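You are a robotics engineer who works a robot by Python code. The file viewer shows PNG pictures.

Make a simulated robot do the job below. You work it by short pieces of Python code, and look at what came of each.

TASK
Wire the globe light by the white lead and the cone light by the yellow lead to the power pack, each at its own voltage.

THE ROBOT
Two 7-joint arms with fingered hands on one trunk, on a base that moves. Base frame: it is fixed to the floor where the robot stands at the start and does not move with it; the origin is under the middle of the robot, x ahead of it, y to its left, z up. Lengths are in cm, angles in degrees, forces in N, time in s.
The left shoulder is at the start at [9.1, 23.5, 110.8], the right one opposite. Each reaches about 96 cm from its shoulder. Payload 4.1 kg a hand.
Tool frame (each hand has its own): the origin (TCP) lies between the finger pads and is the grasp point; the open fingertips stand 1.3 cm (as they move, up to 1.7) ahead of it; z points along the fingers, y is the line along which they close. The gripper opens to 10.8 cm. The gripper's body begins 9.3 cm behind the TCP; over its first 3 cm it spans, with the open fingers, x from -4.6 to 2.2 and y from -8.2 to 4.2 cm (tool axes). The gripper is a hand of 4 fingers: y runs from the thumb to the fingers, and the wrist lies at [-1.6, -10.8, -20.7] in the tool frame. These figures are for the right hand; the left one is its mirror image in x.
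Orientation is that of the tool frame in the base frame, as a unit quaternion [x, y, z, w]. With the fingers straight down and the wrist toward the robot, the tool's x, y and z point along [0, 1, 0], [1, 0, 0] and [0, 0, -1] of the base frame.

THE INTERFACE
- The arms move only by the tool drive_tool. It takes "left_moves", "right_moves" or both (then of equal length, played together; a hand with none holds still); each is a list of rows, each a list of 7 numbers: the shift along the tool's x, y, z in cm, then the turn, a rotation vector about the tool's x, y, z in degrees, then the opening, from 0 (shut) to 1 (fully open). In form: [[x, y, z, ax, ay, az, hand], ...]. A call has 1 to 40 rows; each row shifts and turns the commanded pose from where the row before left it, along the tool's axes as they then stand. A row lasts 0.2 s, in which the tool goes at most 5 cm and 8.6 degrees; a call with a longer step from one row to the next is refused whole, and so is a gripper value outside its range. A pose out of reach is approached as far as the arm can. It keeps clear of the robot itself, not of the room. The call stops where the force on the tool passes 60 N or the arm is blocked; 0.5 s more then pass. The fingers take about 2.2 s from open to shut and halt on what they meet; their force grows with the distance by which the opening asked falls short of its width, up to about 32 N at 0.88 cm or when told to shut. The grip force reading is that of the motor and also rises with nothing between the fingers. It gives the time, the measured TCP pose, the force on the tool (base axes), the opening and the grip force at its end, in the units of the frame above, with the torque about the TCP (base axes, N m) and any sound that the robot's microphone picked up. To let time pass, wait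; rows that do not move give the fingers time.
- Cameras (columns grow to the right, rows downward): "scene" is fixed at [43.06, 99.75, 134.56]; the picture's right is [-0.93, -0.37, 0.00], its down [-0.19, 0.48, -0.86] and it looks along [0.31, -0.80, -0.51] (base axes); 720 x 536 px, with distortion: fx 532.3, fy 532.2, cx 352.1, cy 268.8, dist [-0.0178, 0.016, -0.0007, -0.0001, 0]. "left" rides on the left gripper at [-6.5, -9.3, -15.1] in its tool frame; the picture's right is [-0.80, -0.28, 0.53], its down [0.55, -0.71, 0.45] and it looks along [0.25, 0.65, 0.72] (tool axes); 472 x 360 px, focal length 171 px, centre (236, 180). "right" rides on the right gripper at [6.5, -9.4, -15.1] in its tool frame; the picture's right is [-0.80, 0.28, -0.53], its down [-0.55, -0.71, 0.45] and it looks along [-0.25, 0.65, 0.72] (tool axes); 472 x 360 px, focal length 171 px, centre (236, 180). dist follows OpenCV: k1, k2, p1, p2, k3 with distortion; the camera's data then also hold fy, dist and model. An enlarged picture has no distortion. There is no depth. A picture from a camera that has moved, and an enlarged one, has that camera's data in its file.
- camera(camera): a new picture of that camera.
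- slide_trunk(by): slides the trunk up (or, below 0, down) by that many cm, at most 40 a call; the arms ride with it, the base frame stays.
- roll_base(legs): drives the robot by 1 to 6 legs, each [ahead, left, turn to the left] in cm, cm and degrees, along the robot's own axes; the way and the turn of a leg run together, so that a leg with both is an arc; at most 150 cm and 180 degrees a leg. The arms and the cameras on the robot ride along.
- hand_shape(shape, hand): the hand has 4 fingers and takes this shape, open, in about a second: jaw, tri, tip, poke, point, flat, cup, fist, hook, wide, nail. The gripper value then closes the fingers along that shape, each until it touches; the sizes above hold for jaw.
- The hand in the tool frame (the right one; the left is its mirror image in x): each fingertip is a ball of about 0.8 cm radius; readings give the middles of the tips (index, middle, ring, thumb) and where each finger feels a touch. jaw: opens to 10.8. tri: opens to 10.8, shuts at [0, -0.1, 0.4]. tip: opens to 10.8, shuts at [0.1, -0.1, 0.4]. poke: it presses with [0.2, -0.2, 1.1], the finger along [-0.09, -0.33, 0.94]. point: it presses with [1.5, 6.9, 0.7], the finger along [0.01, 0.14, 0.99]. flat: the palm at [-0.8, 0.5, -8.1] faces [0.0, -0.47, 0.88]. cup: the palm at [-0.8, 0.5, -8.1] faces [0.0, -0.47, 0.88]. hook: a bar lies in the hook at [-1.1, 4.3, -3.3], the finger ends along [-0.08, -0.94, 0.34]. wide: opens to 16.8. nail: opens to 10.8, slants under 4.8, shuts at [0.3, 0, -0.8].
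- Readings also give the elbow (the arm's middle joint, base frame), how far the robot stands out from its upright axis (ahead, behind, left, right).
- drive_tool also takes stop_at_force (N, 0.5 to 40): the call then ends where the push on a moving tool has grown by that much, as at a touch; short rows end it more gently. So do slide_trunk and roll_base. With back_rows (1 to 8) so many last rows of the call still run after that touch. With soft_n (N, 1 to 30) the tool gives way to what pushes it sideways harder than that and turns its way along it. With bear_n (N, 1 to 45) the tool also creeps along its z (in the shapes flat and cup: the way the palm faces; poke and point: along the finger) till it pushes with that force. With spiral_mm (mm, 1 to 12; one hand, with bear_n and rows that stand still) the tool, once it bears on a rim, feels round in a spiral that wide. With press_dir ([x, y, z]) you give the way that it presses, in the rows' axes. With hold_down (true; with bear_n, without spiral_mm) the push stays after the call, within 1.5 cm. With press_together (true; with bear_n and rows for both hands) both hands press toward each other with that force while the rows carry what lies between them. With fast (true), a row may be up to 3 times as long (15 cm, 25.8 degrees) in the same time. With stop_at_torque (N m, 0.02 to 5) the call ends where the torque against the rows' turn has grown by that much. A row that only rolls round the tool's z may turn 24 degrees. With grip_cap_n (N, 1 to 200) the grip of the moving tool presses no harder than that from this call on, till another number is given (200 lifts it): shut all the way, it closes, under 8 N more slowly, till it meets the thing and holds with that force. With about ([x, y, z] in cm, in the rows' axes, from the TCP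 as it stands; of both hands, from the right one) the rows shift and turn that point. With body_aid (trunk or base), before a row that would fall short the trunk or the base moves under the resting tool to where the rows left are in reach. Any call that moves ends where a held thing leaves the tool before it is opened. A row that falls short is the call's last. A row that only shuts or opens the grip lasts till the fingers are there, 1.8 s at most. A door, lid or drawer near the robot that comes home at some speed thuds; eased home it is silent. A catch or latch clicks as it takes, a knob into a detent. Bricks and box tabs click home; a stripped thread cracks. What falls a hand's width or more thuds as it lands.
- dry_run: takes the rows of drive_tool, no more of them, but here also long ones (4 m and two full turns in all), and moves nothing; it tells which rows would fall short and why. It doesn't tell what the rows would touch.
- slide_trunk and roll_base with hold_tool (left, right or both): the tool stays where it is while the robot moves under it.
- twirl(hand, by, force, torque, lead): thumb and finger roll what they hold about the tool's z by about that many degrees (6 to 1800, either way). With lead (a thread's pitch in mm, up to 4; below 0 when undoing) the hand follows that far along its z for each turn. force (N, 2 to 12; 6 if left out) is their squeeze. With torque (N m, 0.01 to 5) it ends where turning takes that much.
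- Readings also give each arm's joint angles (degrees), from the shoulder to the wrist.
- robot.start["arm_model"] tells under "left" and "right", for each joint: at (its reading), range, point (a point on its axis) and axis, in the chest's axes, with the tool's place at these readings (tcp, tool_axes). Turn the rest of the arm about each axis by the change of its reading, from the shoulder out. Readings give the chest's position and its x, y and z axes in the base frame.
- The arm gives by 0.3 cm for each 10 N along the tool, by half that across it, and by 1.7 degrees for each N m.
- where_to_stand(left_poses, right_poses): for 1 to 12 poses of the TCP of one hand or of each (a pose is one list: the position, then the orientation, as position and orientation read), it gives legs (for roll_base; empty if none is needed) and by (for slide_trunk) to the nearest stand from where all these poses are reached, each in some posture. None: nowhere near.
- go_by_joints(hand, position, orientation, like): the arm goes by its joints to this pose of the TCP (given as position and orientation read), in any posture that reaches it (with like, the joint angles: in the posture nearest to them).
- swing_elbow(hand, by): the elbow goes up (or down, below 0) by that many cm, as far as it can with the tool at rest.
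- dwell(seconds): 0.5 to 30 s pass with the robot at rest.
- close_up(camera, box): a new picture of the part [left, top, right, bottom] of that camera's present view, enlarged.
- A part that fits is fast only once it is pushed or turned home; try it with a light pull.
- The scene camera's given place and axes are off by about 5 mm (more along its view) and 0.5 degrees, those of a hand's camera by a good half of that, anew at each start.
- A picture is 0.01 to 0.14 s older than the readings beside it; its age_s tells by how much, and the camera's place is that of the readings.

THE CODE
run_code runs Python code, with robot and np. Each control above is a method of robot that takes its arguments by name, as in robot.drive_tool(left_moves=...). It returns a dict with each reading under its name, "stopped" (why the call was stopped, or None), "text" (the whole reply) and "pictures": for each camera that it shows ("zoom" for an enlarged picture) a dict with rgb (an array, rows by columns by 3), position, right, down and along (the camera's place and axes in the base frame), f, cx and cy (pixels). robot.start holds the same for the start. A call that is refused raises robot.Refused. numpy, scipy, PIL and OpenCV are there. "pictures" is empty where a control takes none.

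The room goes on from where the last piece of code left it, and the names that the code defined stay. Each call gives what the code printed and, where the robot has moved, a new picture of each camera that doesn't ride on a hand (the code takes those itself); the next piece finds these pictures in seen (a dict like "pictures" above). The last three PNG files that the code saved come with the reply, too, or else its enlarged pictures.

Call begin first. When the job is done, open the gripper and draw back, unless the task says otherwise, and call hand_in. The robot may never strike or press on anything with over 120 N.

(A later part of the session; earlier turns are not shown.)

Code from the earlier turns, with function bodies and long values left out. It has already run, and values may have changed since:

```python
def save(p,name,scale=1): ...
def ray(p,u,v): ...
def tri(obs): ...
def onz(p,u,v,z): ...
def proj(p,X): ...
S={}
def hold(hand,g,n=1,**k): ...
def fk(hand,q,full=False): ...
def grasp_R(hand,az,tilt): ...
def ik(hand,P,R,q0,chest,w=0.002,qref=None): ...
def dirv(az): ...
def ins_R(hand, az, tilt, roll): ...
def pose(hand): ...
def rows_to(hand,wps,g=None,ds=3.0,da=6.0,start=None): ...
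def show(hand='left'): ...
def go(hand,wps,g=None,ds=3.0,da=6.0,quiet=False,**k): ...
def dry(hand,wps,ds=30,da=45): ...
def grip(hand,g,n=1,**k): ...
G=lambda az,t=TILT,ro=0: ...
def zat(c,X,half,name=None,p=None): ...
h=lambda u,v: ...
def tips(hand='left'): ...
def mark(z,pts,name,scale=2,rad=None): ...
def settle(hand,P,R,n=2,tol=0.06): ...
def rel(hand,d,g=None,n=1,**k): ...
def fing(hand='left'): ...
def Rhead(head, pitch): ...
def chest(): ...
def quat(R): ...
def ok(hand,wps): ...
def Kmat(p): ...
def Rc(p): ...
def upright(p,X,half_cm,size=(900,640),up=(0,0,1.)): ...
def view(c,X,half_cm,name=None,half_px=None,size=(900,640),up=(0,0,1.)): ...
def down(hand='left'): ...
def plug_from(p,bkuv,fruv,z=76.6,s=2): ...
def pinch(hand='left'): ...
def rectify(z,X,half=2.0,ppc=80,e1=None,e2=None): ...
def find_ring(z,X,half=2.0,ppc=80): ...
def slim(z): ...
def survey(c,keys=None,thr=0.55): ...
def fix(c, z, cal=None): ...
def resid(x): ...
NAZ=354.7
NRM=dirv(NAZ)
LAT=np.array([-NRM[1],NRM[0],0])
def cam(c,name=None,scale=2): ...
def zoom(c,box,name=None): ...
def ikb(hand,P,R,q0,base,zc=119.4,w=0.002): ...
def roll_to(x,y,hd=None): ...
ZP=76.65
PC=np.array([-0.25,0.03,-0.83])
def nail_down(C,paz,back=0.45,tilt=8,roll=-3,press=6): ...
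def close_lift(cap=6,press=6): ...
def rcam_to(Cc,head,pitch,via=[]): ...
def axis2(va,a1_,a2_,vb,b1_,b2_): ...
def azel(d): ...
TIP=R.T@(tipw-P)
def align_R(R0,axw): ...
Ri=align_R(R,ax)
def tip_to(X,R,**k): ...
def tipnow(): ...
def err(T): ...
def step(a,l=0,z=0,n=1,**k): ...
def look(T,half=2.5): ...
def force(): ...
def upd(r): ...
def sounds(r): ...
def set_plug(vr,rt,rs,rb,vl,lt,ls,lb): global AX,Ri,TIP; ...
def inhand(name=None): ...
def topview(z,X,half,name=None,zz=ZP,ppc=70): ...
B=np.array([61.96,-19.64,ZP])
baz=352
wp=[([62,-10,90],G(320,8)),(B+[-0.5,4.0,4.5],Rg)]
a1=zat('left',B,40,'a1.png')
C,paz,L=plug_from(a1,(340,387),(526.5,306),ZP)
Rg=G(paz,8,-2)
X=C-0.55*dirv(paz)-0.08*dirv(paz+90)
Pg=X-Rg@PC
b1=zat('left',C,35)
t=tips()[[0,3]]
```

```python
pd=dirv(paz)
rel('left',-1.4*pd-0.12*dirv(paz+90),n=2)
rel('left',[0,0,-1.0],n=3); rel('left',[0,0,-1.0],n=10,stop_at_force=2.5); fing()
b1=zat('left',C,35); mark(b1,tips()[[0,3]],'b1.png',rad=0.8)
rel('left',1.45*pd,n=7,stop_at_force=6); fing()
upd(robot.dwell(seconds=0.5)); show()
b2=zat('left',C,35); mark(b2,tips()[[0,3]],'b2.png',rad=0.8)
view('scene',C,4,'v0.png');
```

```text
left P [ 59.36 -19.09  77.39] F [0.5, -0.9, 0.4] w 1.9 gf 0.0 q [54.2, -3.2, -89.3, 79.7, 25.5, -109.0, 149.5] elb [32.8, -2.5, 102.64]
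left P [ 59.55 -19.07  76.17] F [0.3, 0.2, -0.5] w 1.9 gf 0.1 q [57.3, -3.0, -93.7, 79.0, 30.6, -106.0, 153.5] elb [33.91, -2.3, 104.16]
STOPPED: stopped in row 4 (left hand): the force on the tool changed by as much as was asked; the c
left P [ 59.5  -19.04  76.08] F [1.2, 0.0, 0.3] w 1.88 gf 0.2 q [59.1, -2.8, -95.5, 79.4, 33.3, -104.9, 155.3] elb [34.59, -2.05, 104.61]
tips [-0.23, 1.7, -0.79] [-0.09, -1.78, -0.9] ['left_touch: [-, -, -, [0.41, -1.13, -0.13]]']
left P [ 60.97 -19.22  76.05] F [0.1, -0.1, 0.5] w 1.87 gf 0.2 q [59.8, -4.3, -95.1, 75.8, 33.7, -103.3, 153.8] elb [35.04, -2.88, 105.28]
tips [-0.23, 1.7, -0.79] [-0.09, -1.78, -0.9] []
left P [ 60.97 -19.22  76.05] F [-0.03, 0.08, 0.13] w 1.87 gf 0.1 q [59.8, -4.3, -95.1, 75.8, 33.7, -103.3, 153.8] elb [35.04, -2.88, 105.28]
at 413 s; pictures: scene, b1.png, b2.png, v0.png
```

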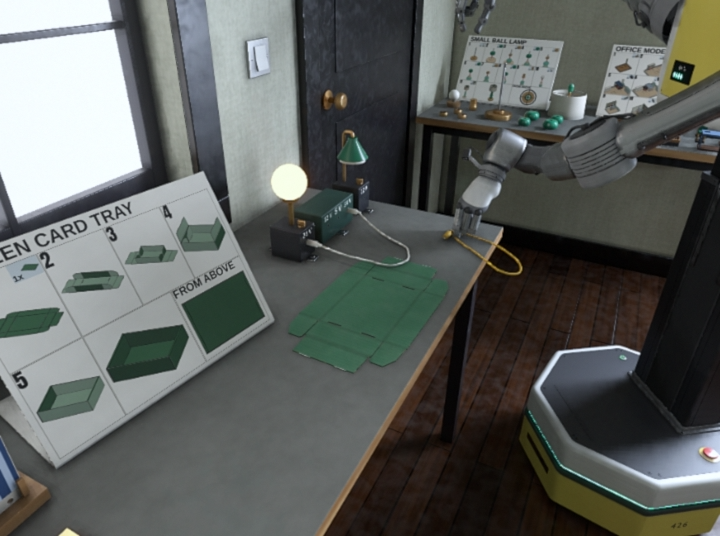

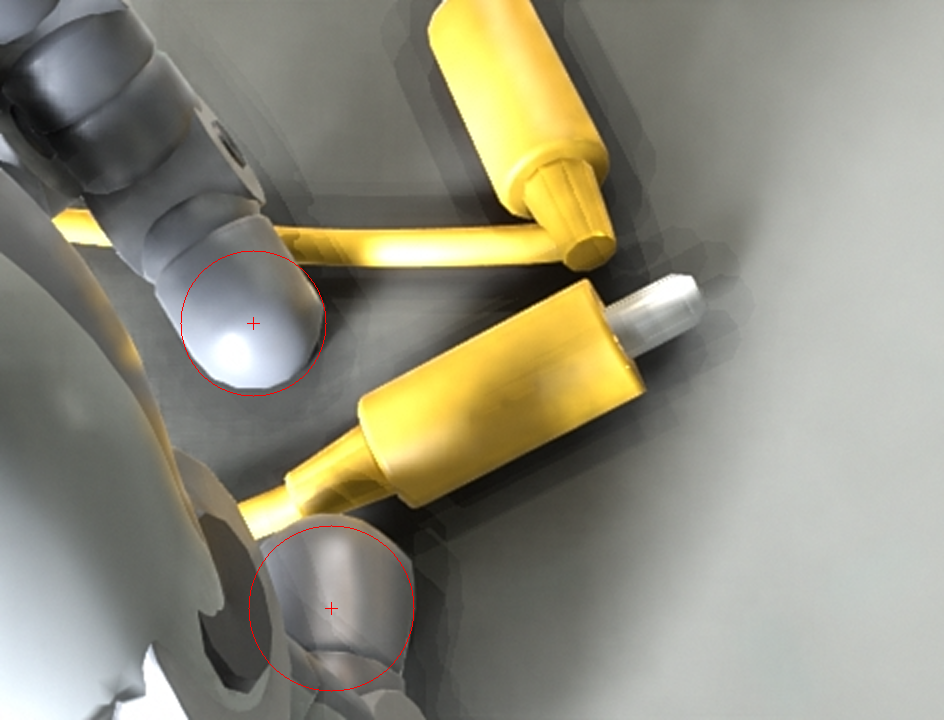

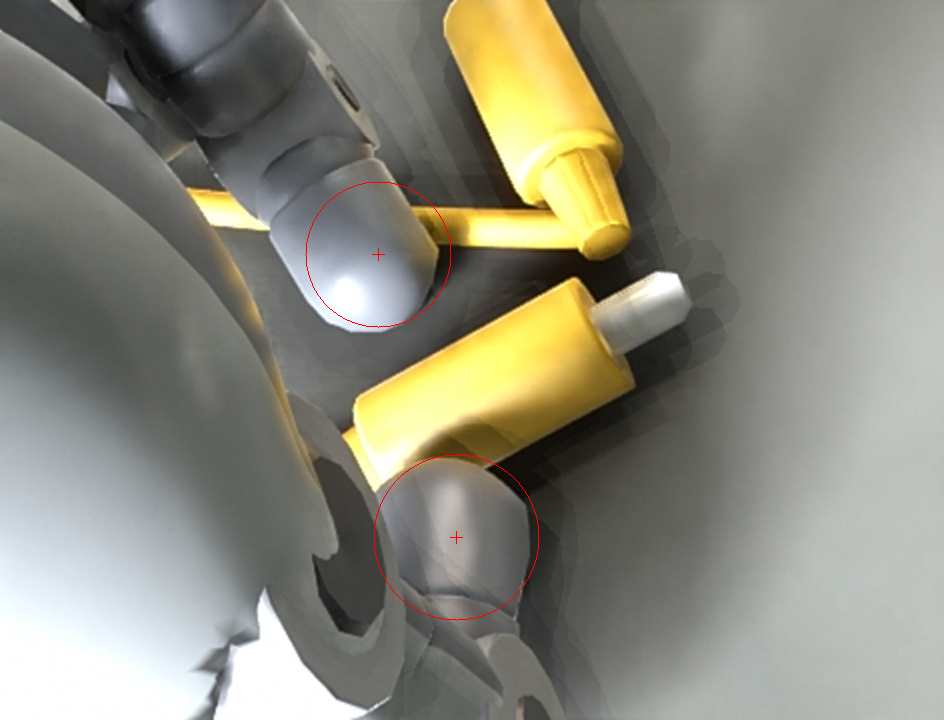

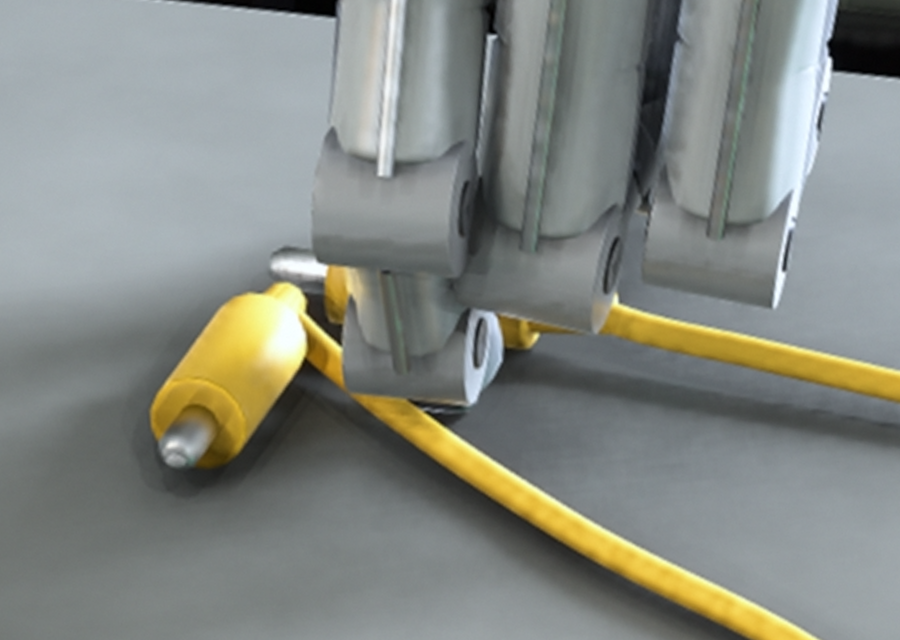

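```python
rel('left',0.1*pd-0.2*dirv(paz+90),n=2)
grip('left',0.17,n=6,bear_n=6,press_dir=down()); fing()
r=close_lift()
if not r['stopped'] and r['left_gripper_width']>0.6:
    grip('left',0.0,n=3,grip_cap_n=8); fing()
inhand('b2.png'); view('scene',C,4,'v0.png');
```

```text
left P [ 60.97 -19.53  76.09] F [-0.7, 0.6, 0.4] w 1.87 gf 0.1 q [59.8, -4.6, -95.1, 75.4, 33.8, -103.3, 153.8] elb [35.2, -3.38, 104.96]
left P [ 60.99 -19.48  75.96] F [-0.3, -0.58, 5.41] w 1.86 gf 0.1 q [59.8, -4.7, -95.1, 75.2, 33.6, -103.1, 153.7] elb [34.93, -3.24, 105.14]
tips [-0.17, 1.7, -0.74] [-0.09, -1.78, -0.9] ['left_touch: [[-0.08, 1.3, 0.01], -, -, [0.4, -1.22, -0.12]]']
left P [ 61.   -19.65  75.91] F [-0.51, 0.61, 5.31] w 1.13 gf 6.0 q [59.7, -4.9, -95.2, 74.8, 33.6, -103.0, 153.6] elb [35.26, -3.49, 104.88]
tips [-0.29, 1.02, -0.76] [-0.11, -1.3, -0.94] ['left_touch: [[-0.19, 0.61, -0.6], -, -, [0.04, -0.94, -0.48]]']
left P [ 60.95 -19.42  76.87] F [0.2, 0.0, 0.2] w 0.89 gf 6.0 q [62.2, -4.1, -96.2, 77.2, 36.6, -103.2, 155.6] elb [35.73, -3.02, 106.32]
tips [-0.29, 1.02, -0.76] [-0.07, -1.32, -0.92] ['left_touch: [[-0.32, 0.67, -0.72], -, -, [-0.09, -0.58, -0.81]]']
left P [ 60.96 -19.42  76.89] F [-0.42, 0.31, -0.02] w 0.7 gf 8.2 q [62.2, -4.1, -96.1, 77.1, 36.7, -103.3, 155.5] elb [35.73, -3.02, 106.32]
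tips [-0.24, 1.13, -0.68] [-0.26, -1.23, -0.89] ['left_touch: [[-0.29, 0.69, -0.63], -, -, [-0.15, -0.6, -0.83]]']
at 418 s; pictures: scene, b2.png, v0.png
```

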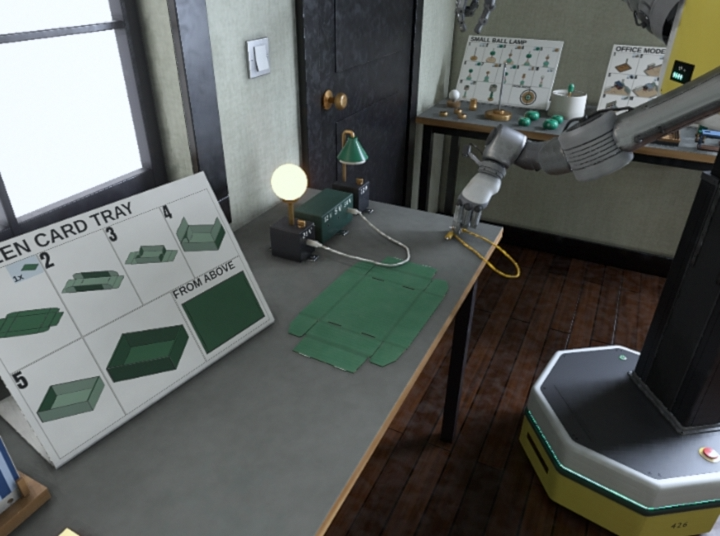

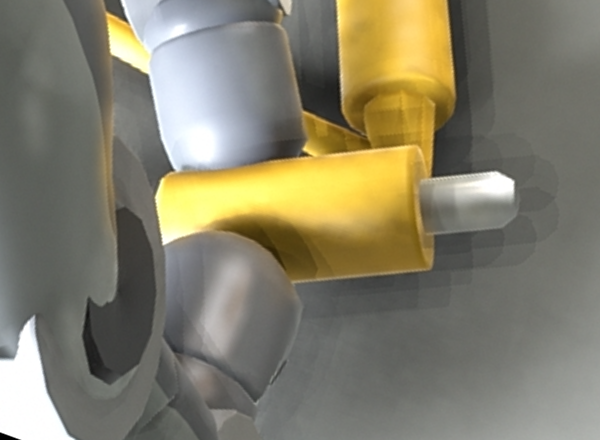

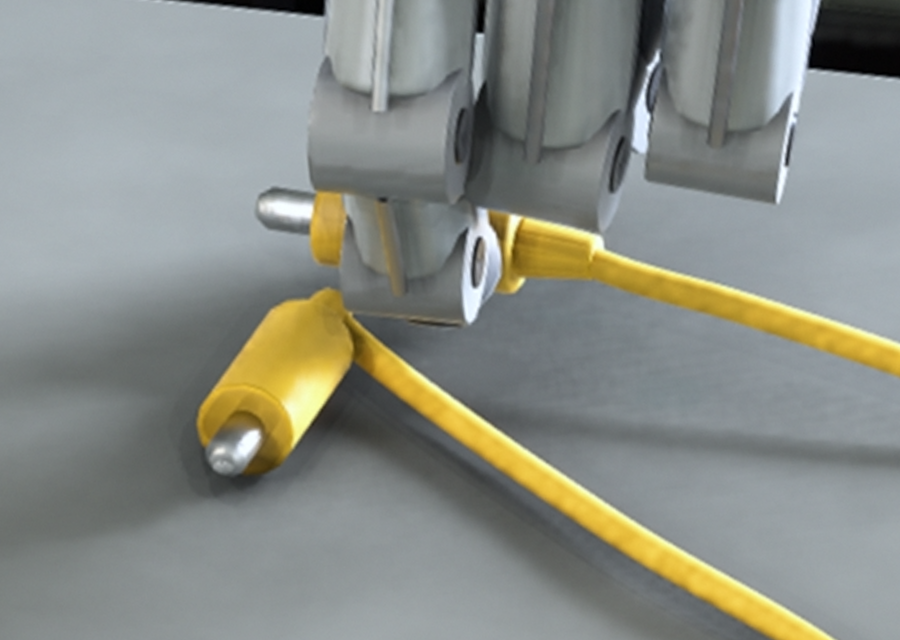

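```python
T=S['cone']; R0=G(NAZ,8,0)
wp=[([64,-20.5,78],G(paz,8,-2)),([70,-22,79.3],R0),(T-12*NRM+[0,0,-0.8],R0)]
if ok('left',wp): go('left',wp,ds=1.0); fing()
view('scene',[66,-18,77],12,'v0.png'); inhand('b2.png');
```

```text
left hand would fall short: row 3 (row 3: the arm would meet the robot's body; short by 6.3 cm and 0.0 degrees; the last pose is in reach with the trunk moved by -20.0 cm; with body_aid the robot looks for a place from which the rows are in reach)
left fingertips at the last pose, as now bent (base frame): [[76.5, -21.8, 80.2], [74.4, -22.9, 85.7], [72.5, -22.9, 86.1], [76.2, -24.1, 80.4]]
at 420 s; pictures: scene, v0.png, b2.png
```

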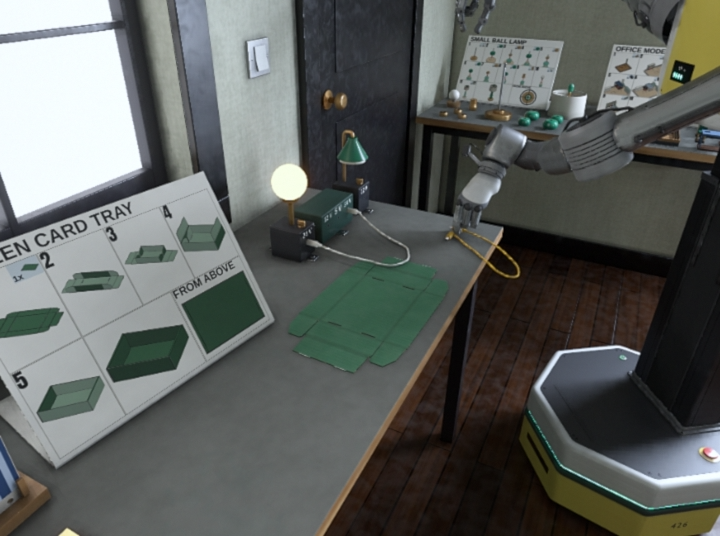

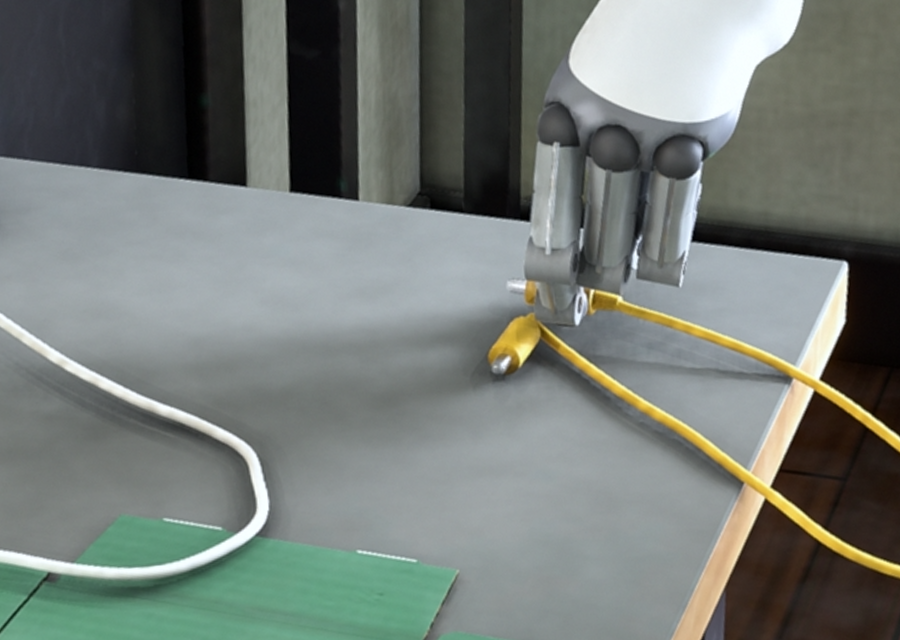

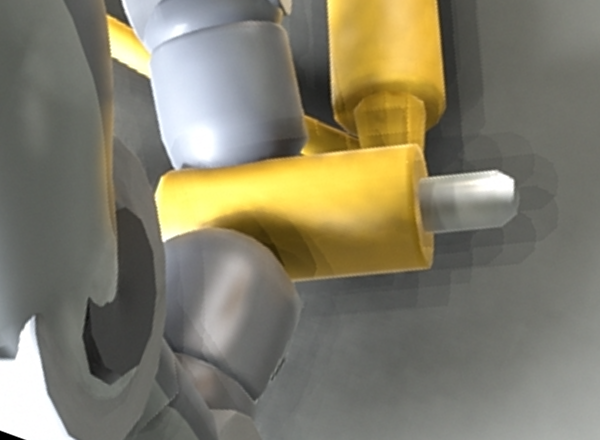

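```python
wp=[([64,-20.5,78],G(paz,8,-2)),([68,-21.5,79.3],R0)]
if ok('left',wp): go('left',wp,ds=1.0); fing()
roll_to(17,-34); show(); fing()
r=upd(robot.slide_trunk(by=-7,hold_tool='left')); show()
r=upd(robot.roll_base(legs=[[0,0,-10]],hold_tool='left')); show(); fing(); print(r['robot x, y, heading']); show('right')
view('scene',[66,-18,77],12,'v0.png'); inhand('b2.png');
dry('left',[(T-2*NRM+[0,0,-0.8],R0)])
```

```text
left P [ 68.03 -21.62  79.55] F [0.6, 1.6, 0.1] w 0.78 gf 8.1 q [70.5, -13.6, -95.0, 57.2, 46.7, -95.6, 150.9] elb [38.47, -9.13, 110.38]
tips [-0.24, 1.13, -0.68] [-0.26, -1.23, -0.89] ['left_touch: [[-0.4, 0.61, -0.75], -, -, [-0.21, -0.63, -0.82]]']
[16.55, -33.59, 29.6] [61.4, 28.9, 32.1, 69.8]
left P [ 76.65 -22.26  79.54] F [-0.2, -0.1, 0.1] w 0.68 gf 8.2 q [70.4, -13.5, -95.1, 57.4, 46.6, -95.6, 151.1] elb [47.3, -9.84, 110.42]
tips [-0.29, 1.17, -0.83] [-0.26, -1.23, -0.89] ['left_touch: [[-0.11, 0.63, -0.74], -, -, [-0.11, -0.61, -0.74]]']
left P [ 76.65 -22.23  79.58] F [-0.6, -0.7, 0.1] w 0.75 gf 7.9 q [75.1, -9.1, -88.8, 68.0, 48.4, -103.7, 152.0] elb [48.52, -7.04, 106.49]
left P [ 76.63 -22.24  79.57] F [0.2, -0.2, 0.3] w 0.76 gf 8.1 q [70.4, 4.0, -85.5, 80.7, 47.4, -109.7, 158.2] elb [52.27, -4.1, 105.3]
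tips [-0.29, 1.17, -0.83] [-0.26, -1.23, -0.89] ['left_touch: [[-0.3, 0.57, -0.69], -, -, [-0.11, -0.63, -0.76]]']
[16.41, -33.42, 19.6]
right P [ 74.2  -60.05 112.98] F [0.4, -1.2, -0.3] w 2.28 gf 0.1 q [-42.6, 94.5, 58.3, 140.2, 77.4, -65.4, 49.4] elb [40.08, -90.69, 125.83]
every row is in reach
left fingertips at the last pose, as now bent (base frame): [[86.4, -22.7, 80.2], [84.3, -23.8, 85.6], [82.5, -23.8, 86.0], [86.1, -25.0, 80.3]]
at 429 s; pictures: scene, v0.png, b2.png
```

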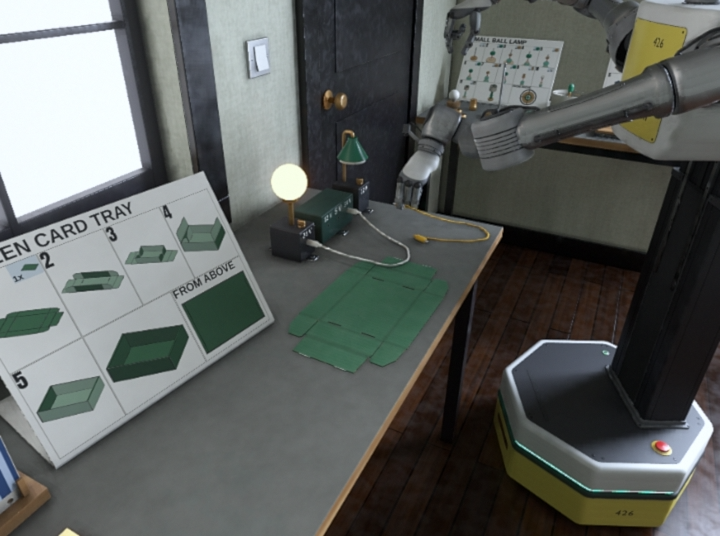

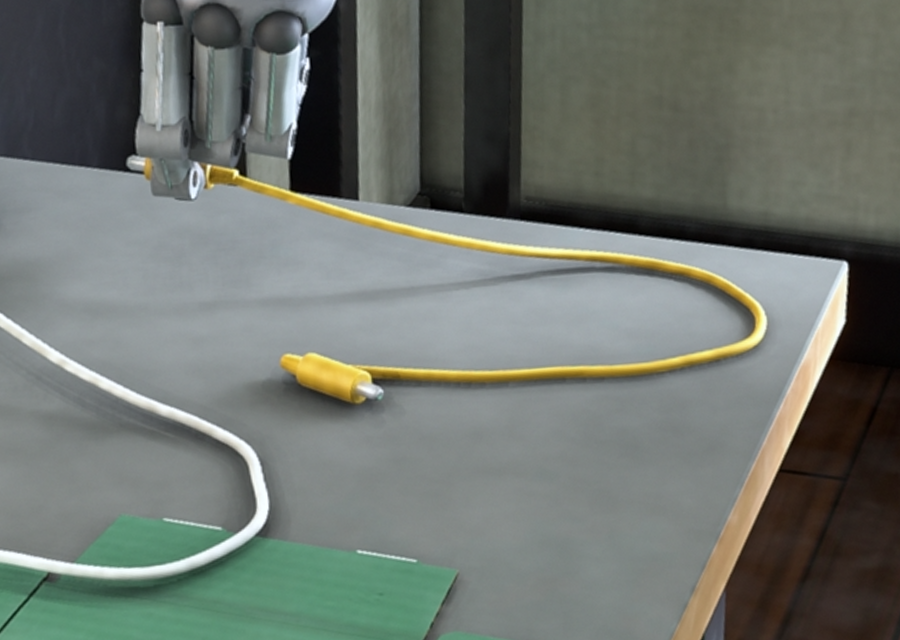

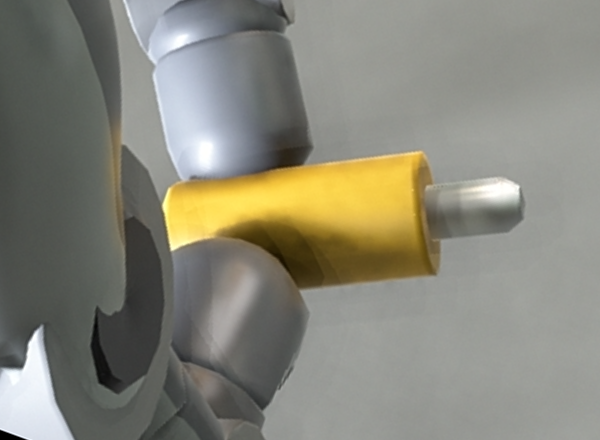

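```python
rcam_to([77.5,-54,82],57,32,via=[([84,-58,100],Rhead(30,15)),([88,-52,80],Rhead(50,28))])
if pose('right')[0][2]<80:
    go('left',[(T-8*NRM+[0,0,-0.8],G(NAZ+1,8,0))],ds=1.0); fing()
    upd(robot.dwell(seconds=0.5))
    Xp=tips()[[0,3]].mean(0)
    vr=view('right',Xp+NRM*1.2,2.5,'v0.png')
    vl=view('left',Xp+NRM*1.2,2.2,'v1.png',up=LAT)
```

```text
tcp [ 91.65 -44.14  74.18]
right P [ 91.69 -44.09  74.24] F [-0.2, 0.5, -0.7] w 2.28 gf 0.0 q [29.3, 63.1, -65.5, 85.9, 44.1, 14.2, 19.8] elb [57.26, -77.97, 104.15]
left P [ 80.13 -23.15  79.38] F [-0.6, 0.0, 0.3] w 0.66 gf 8.0 q [72.4, -1.1, -85.4, 68.4, 48.2, -105.4, 153.5] elb [52.76, -7.83, 106.27]
tips [-0.44, 1.01, -0.74] [-0.14, -1.25, -0.92] ['left_touch: [[-0.28, 0.54, -0.74], -, -, [-0.25, -0.63, -0.65]]']
at 437 s; pictures: scene, v0.png, v1.png
```

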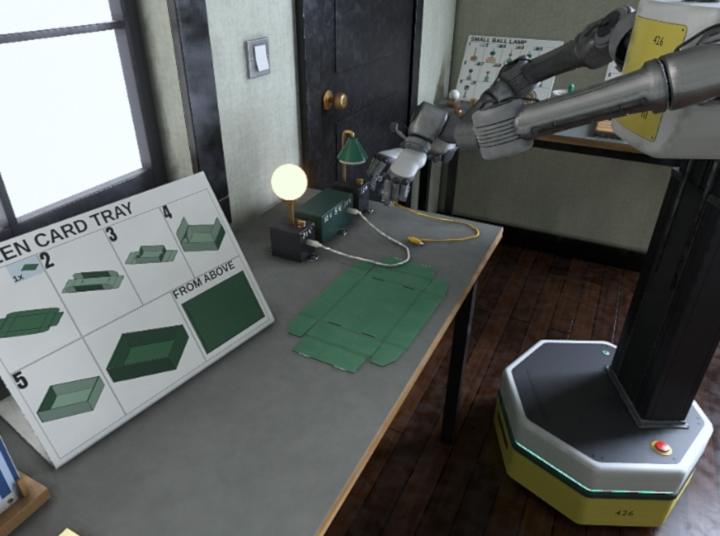

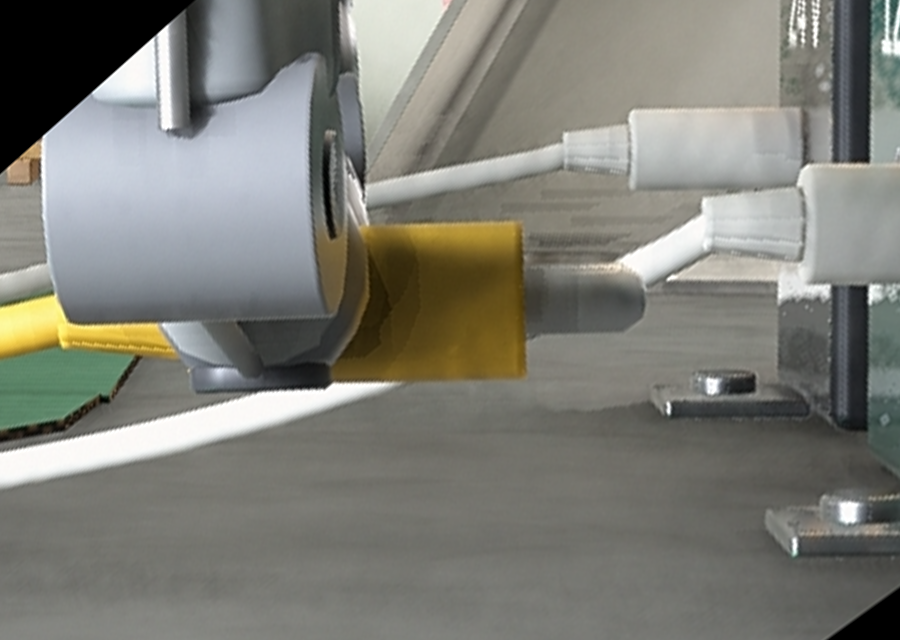

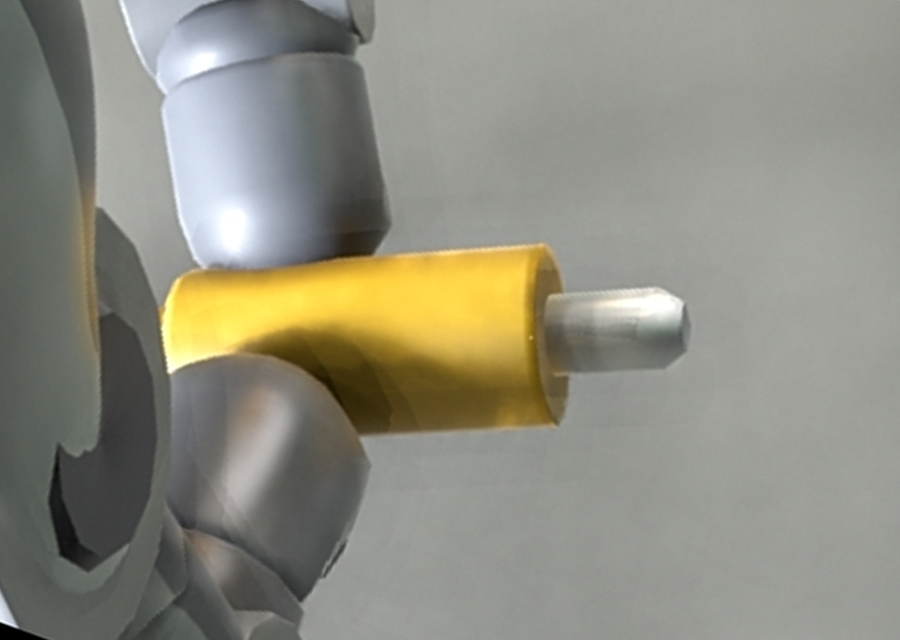

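```python
set_plug(vr,(645,298),(524,300.5),(190,307.5),vl,(687,327),(549,335),(180,356))
if ok('left',[(T+0.6*NRM-Ri@TIP,Ri)]):
    tip_to(T-3*NRM,Ri,ds=1.0); tip_to(T-0.7*NRM,Ri,ds=0.5,stop_at_force=4); force()
vr,vl=look(T,2.2)
view('right',T+[0,0,6],9,'s.png');
```

```text
[ 83.09 -23.86  80.37] [0.07 0.07] [0.08 0.08] 1.0094161731076186 (np.float64(350.7), np.float64(1.3))
in tool [-3.12 -0.49 -0.6 ] [-0.99 -0.08  0.11] pinch [-0.29 -0.09 -0.81]
tilt 6.442865483180004
left P [ 82.13 -23.23  79.33] F [1.0, 0.2, 0.8] w 0.78 gf 8.3 q [76.1, -5.2, -87.1, 57.3, 54.5, -102.1, 152.4] elb [53.23, -10.7, 107.83]
left P [ 84.57 -23.19  79.28] F [-0.2, -0.6, 0.3] w 0.73 gf 7.6 q [81.1, -9.7, -94.2, 46.2, 63.1, -95.5, 148.7] elb [53.63, -14.08, 109.57]
   force n,l,z [ 0.12 -0.07 -0.31] gf 7.9 w 0.76 err [-0.53  0.14 -0.01]
at 443 s; pictures: scene, v0.png, v1.png, s.png
```

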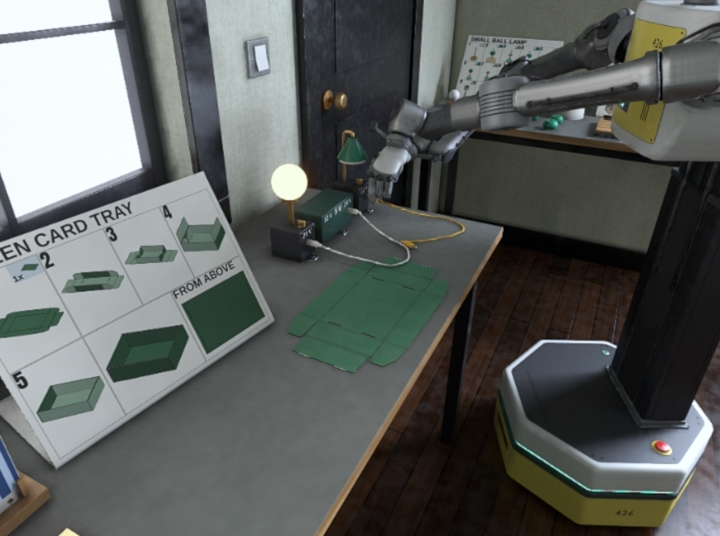

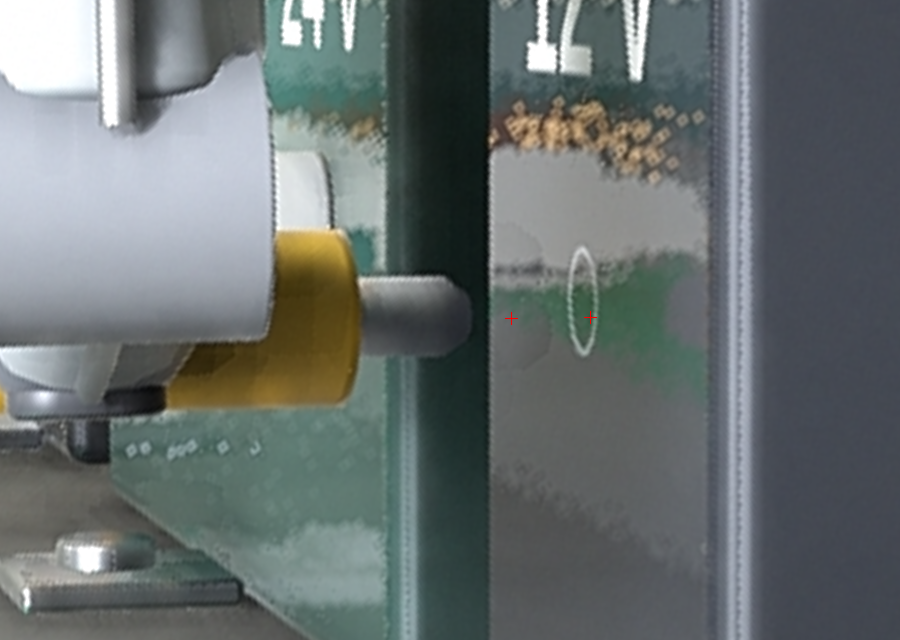

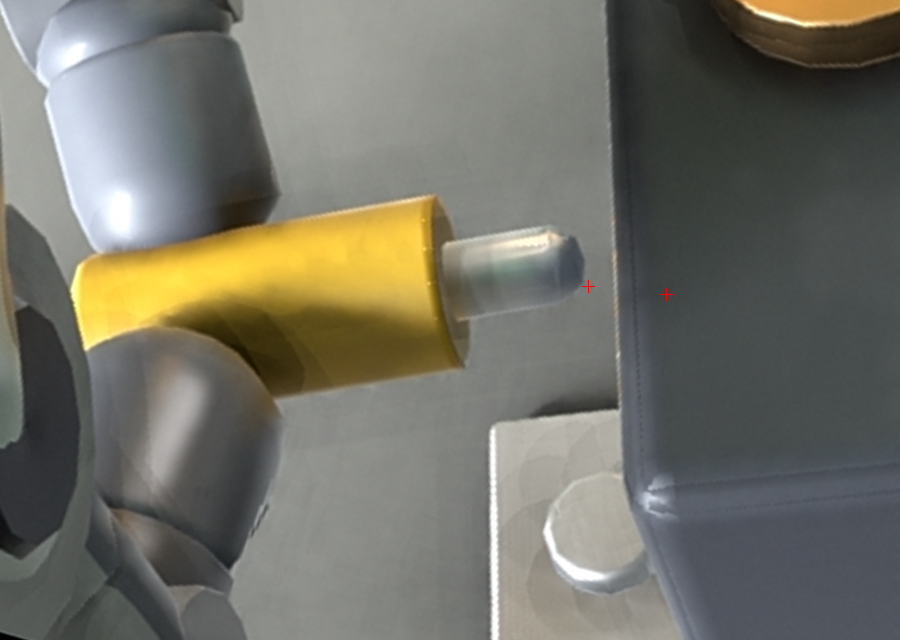

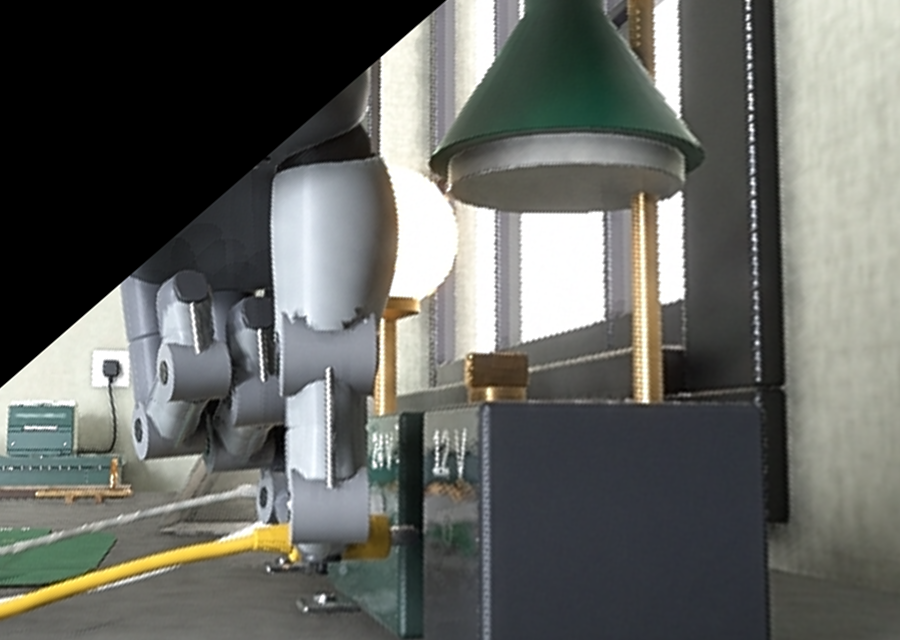

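```python
def peg(v,X,uv):
    q=dict(v); d=np.array(uv)-proj(v,X); q['cx']=v['cx']+d[0]; q['cy']=v['cy']+d[1]; return q
vr2=peg(vr,T,(583,301))
set_plug(vr2,(468,316),(350,318),(170,321),vl,(580,264),(447,282),(90,341))
print('err now',err(T))
tip_to(T-0.55*NRM,Ri,ds=0.3); force()
vr,vl=look(T,2.2)
```

```text
[ 87.56 -23.42  80.07] [0.06 0.06] [0.01 0.01] 0.9495462763109188 (np.float64(357.8), np.float64(-0.4))
in tool [-3.05 -0.21 -0.45] [-0.99 -0.03  0.12] pinch [-0.24 -0.14 -0.87]
tilt 6.880118117343991
err now [-0.61  0.42 -0.16]
left P [ 84.51 -23.54  79.42] F [-0.3, -0.3, 0.3] w 0.78 gf 8.4 q [81.2, -8.2, -94.6, 50.1, 61.5, -95.0, 148.2] elb [53.57, -13.33, 109.75]
   force n,l,z [-0.2  -0.02 -0.51] gf 8.3 w 0.77 err [-0.66 -0.09 -0.01]
at 445 s; pictures: scene, v0.png, v1.png
```

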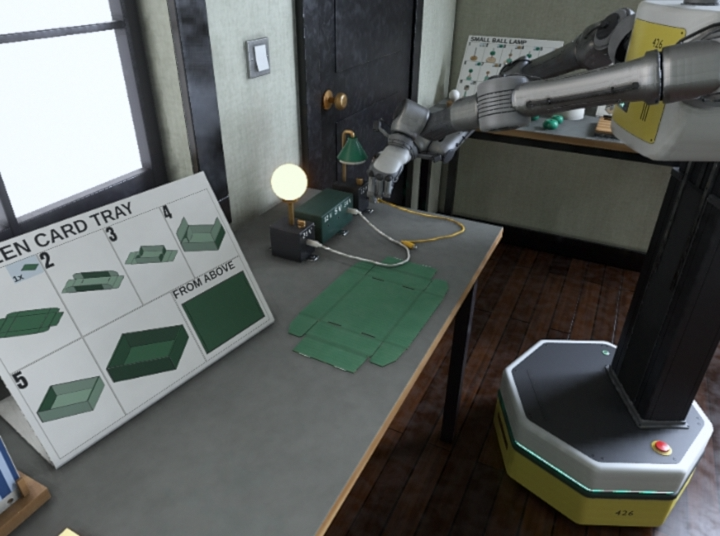

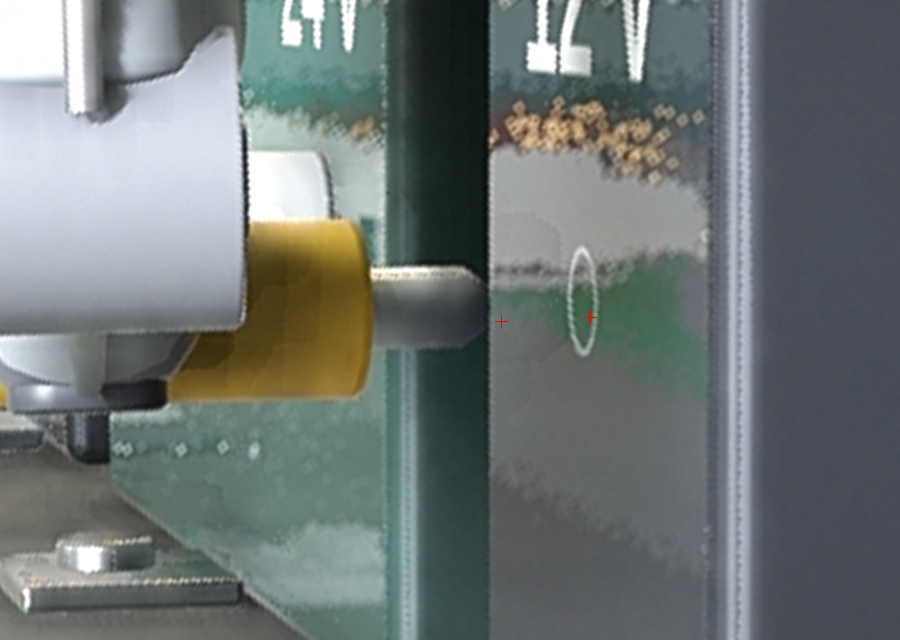

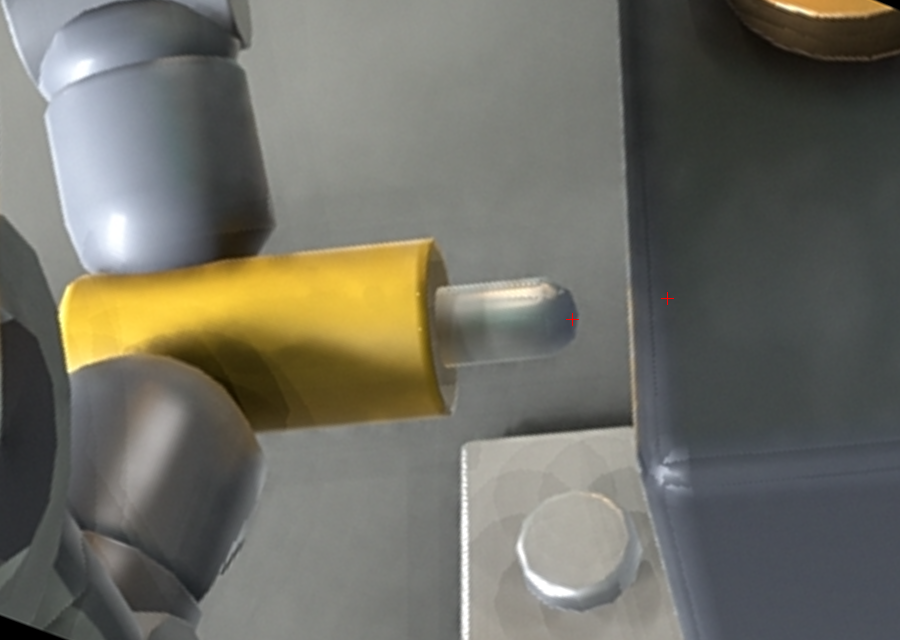

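```python
step(0.3,0.05,0.03,n=2)
r=step(0.9,0,0,n=11,stop_at_force=3); force(); fing()
vr,vl=look(T,1.8)
```

```text
left P [ 84.84 -23.47  79.47] F [0.0, -0.4, -0.1] w 0.76 gf 8.0 q [81.2, -8.7, -94.7, 48.6, 61.7, -94.5, 147.4] elb [53.75, -13.65, 109.96]
   err [-0.33 -0.02  0.04]
STOPPED: stopped in row 11 (left hand): the force on the tool changed by as much as was asked; the 
left P [ 85.37 -23.35  79.48] F [-1.7, -0.6, -0.1] w 0.76 gf 7.6 q [81.4, -10.4, -94.9, 44.6, 61.9, -93.4, 145.3] elb [53.14, -14.54, 109.57]
   err [0.18 0.15 0.05]
   force n,l,z [-1.22 -0.44 -0.01] gf 7.7 w 0.76 err [0.18 0.15 0.04]
tips [-0.35, 1.01, -0.81] [-0.09, -1.19, -0.88] ['left_touch: [[-0.23, 0.48, -0.67], -, -, [-0.24, -0.67, -0.72]]']
at 449 s; pictures: scene, v0.png, v1.png
```

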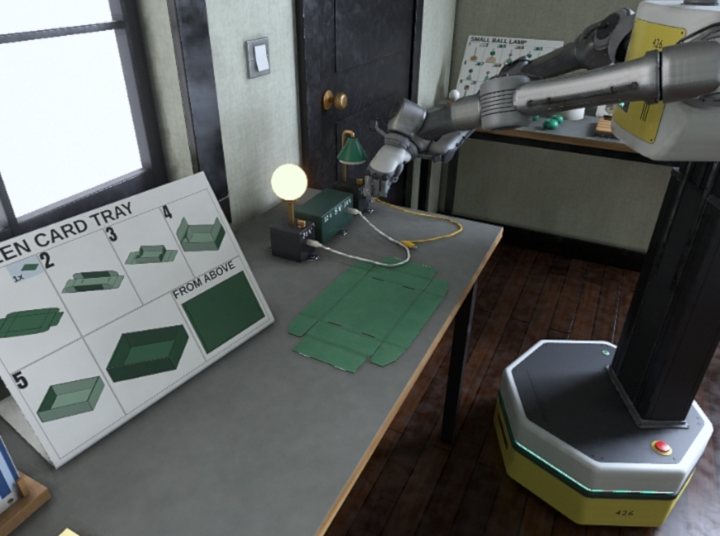

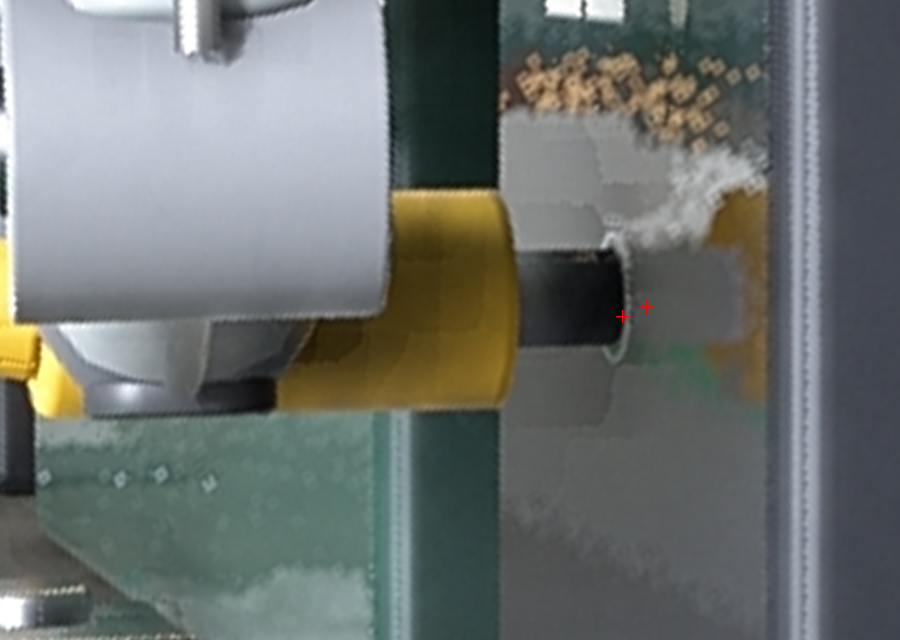

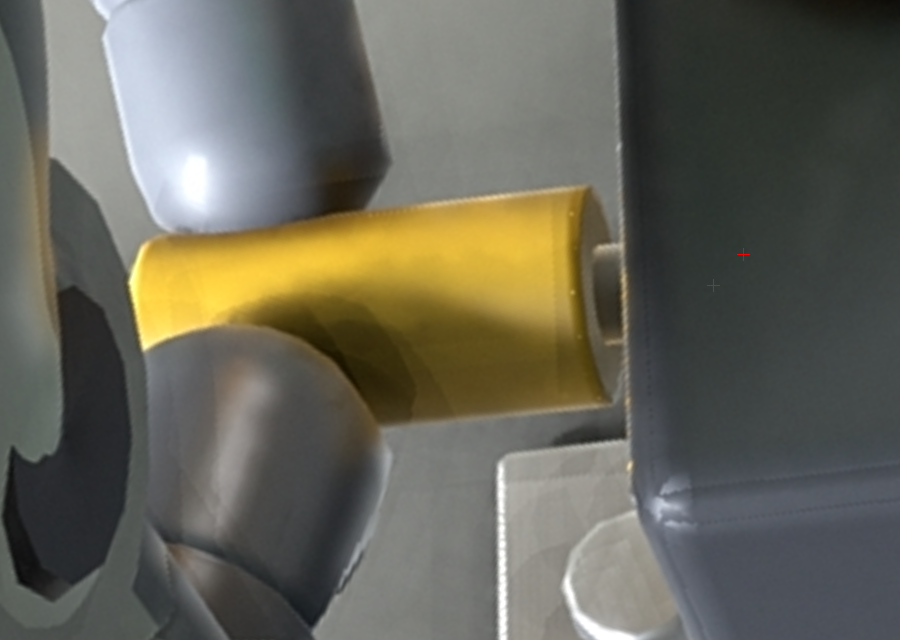

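```python
grip('left',0.0,n=3,grip_cap_n=12)
r=step(0.6,-0.05,0,n=8,stop_at_force=6); force(); fing()
vr,vl=look(T,1.8)
```

```text
left P [ 85.37 -23.34  79.47] F [-1.36, -0.3, -0.13] w 0.79 gf 11.8 q [81.4, -10.4, -94.9, 44.6, 61.9, -93.4, 145.3] elb [53.14, -14.54, 109.57]
STOPPED: stopped in row 7 (left hand): the force on the tool changed by as much as was asked; the c
left P [ 85.64 -23.75  79.37] F [-2.0, 1.3, -0.1] w 0.69 gf 12.4 q [81.5, -11.4, -95.2, 42.6, 62.3, -92.8, 144.6] elb [53.5, -15.25, 109.53]
   err [ 0.49 -0.21 -0.06]
   force n,l,z [-2.32  0.29 -0.02] gf 11.7 w 0.66 err [ 0.49 -0.22 -0.03]
tips [-0.3, 1.04, -0.84] [-0.26, -1.19, -0.81] ['left_touch: [[-0.26, 0.5, -0.62], -, -, [-0.09, -0.68, -0.77]]']
at 453 s; pictures: scene, v0.png, v1.png
```

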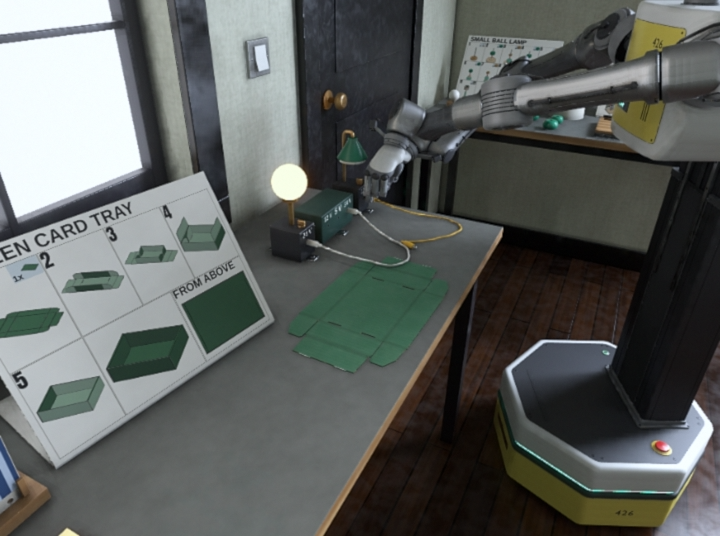

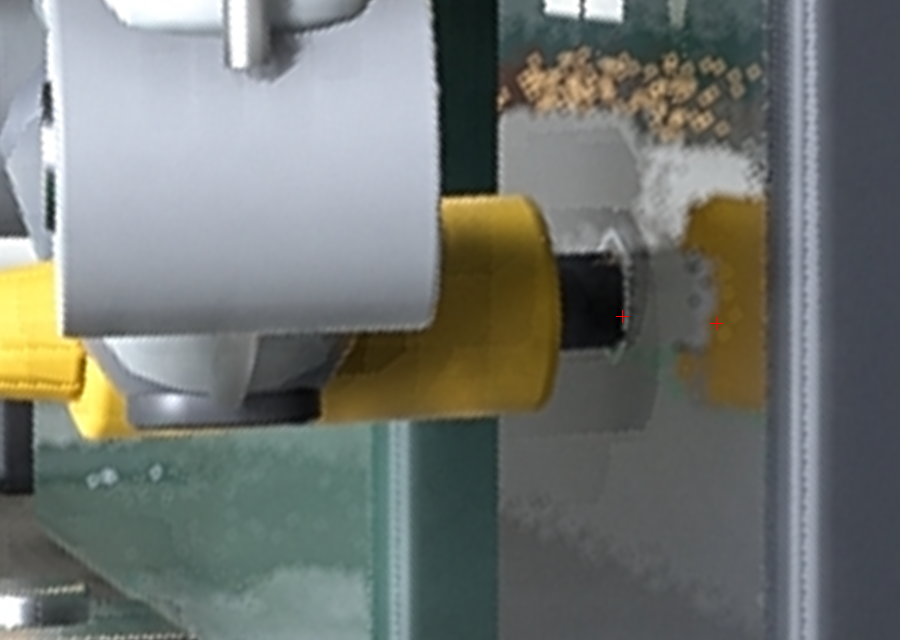

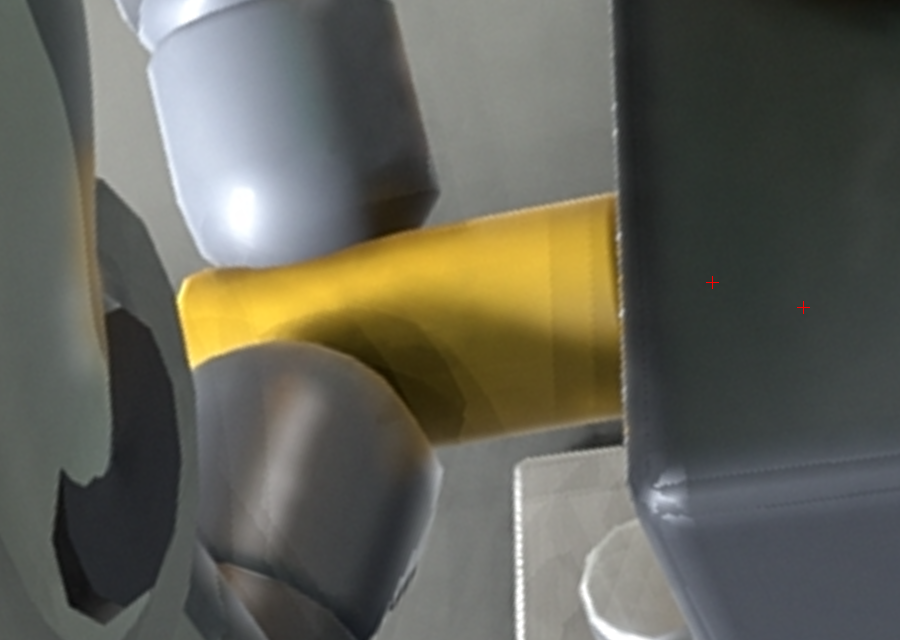

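```python
step(-0.08,0,0,n=1)
grip('left',0.18)
step(-1.4,0.0,-0.38,n=3)
grip('left',0.0,n=4,grip_cap_n=8); force(); fing()
vr,vl=look(T-NRM*1.0)
```

```text
left P [ 85.64 -23.73  79.4 ] F [-1.4, -0.2, 0.3] w 0.67 gf 11.9 q [81.5, -11.3, -95.2, 42.6, 62.3, -92.8, 144.6] elb [53.5, -15.25, 109.53]
   err [ 0.49 -0.2  -0.03]
left P [ 85.67 -23.73  79.38] F [-0.69, 0.42, 0.07] w 2.08 gf 0.1 q [81.5, -11.4, -95.2, 42.5, 62.3, -92.8, 144.5] elb [53.5, -15.25, 109.53]
left P [ 84.2  -23.44  79.14] F [-0.5, 0.5, 0.3] w 2.08 gf 0.1 q [80.6, -7.7, -94.4, 51.2, 60.9, -95.3, 148.9] elb [53.74, -13.08, 109.47]
   err [-0.97 -0.04 -0.29]
left P [ 84.18 -23.46  79.16] F [-1.03, 0.0, 0.06] w 0.01 gf 7.7 q [80.6, -7.7, -94.4, 51.1, 60.9, -95.3, 148.8] elb [53.74, -13.08, 109.47]
   force n,l,z [-2.1  -0.36  0.29] gf 8.2 w 0.01 err [-0.99 -0.07 -0.27]
tips [-0.44, 0.94, -0.72] [-0.23, -0.78, -0.8] ['left_touch: [[-0.4, 0.41, -0.64], -, -, [-0.37, -0.2, -0.63]]']
at 459 s; pictures: scene, v0.png, v1.png
```

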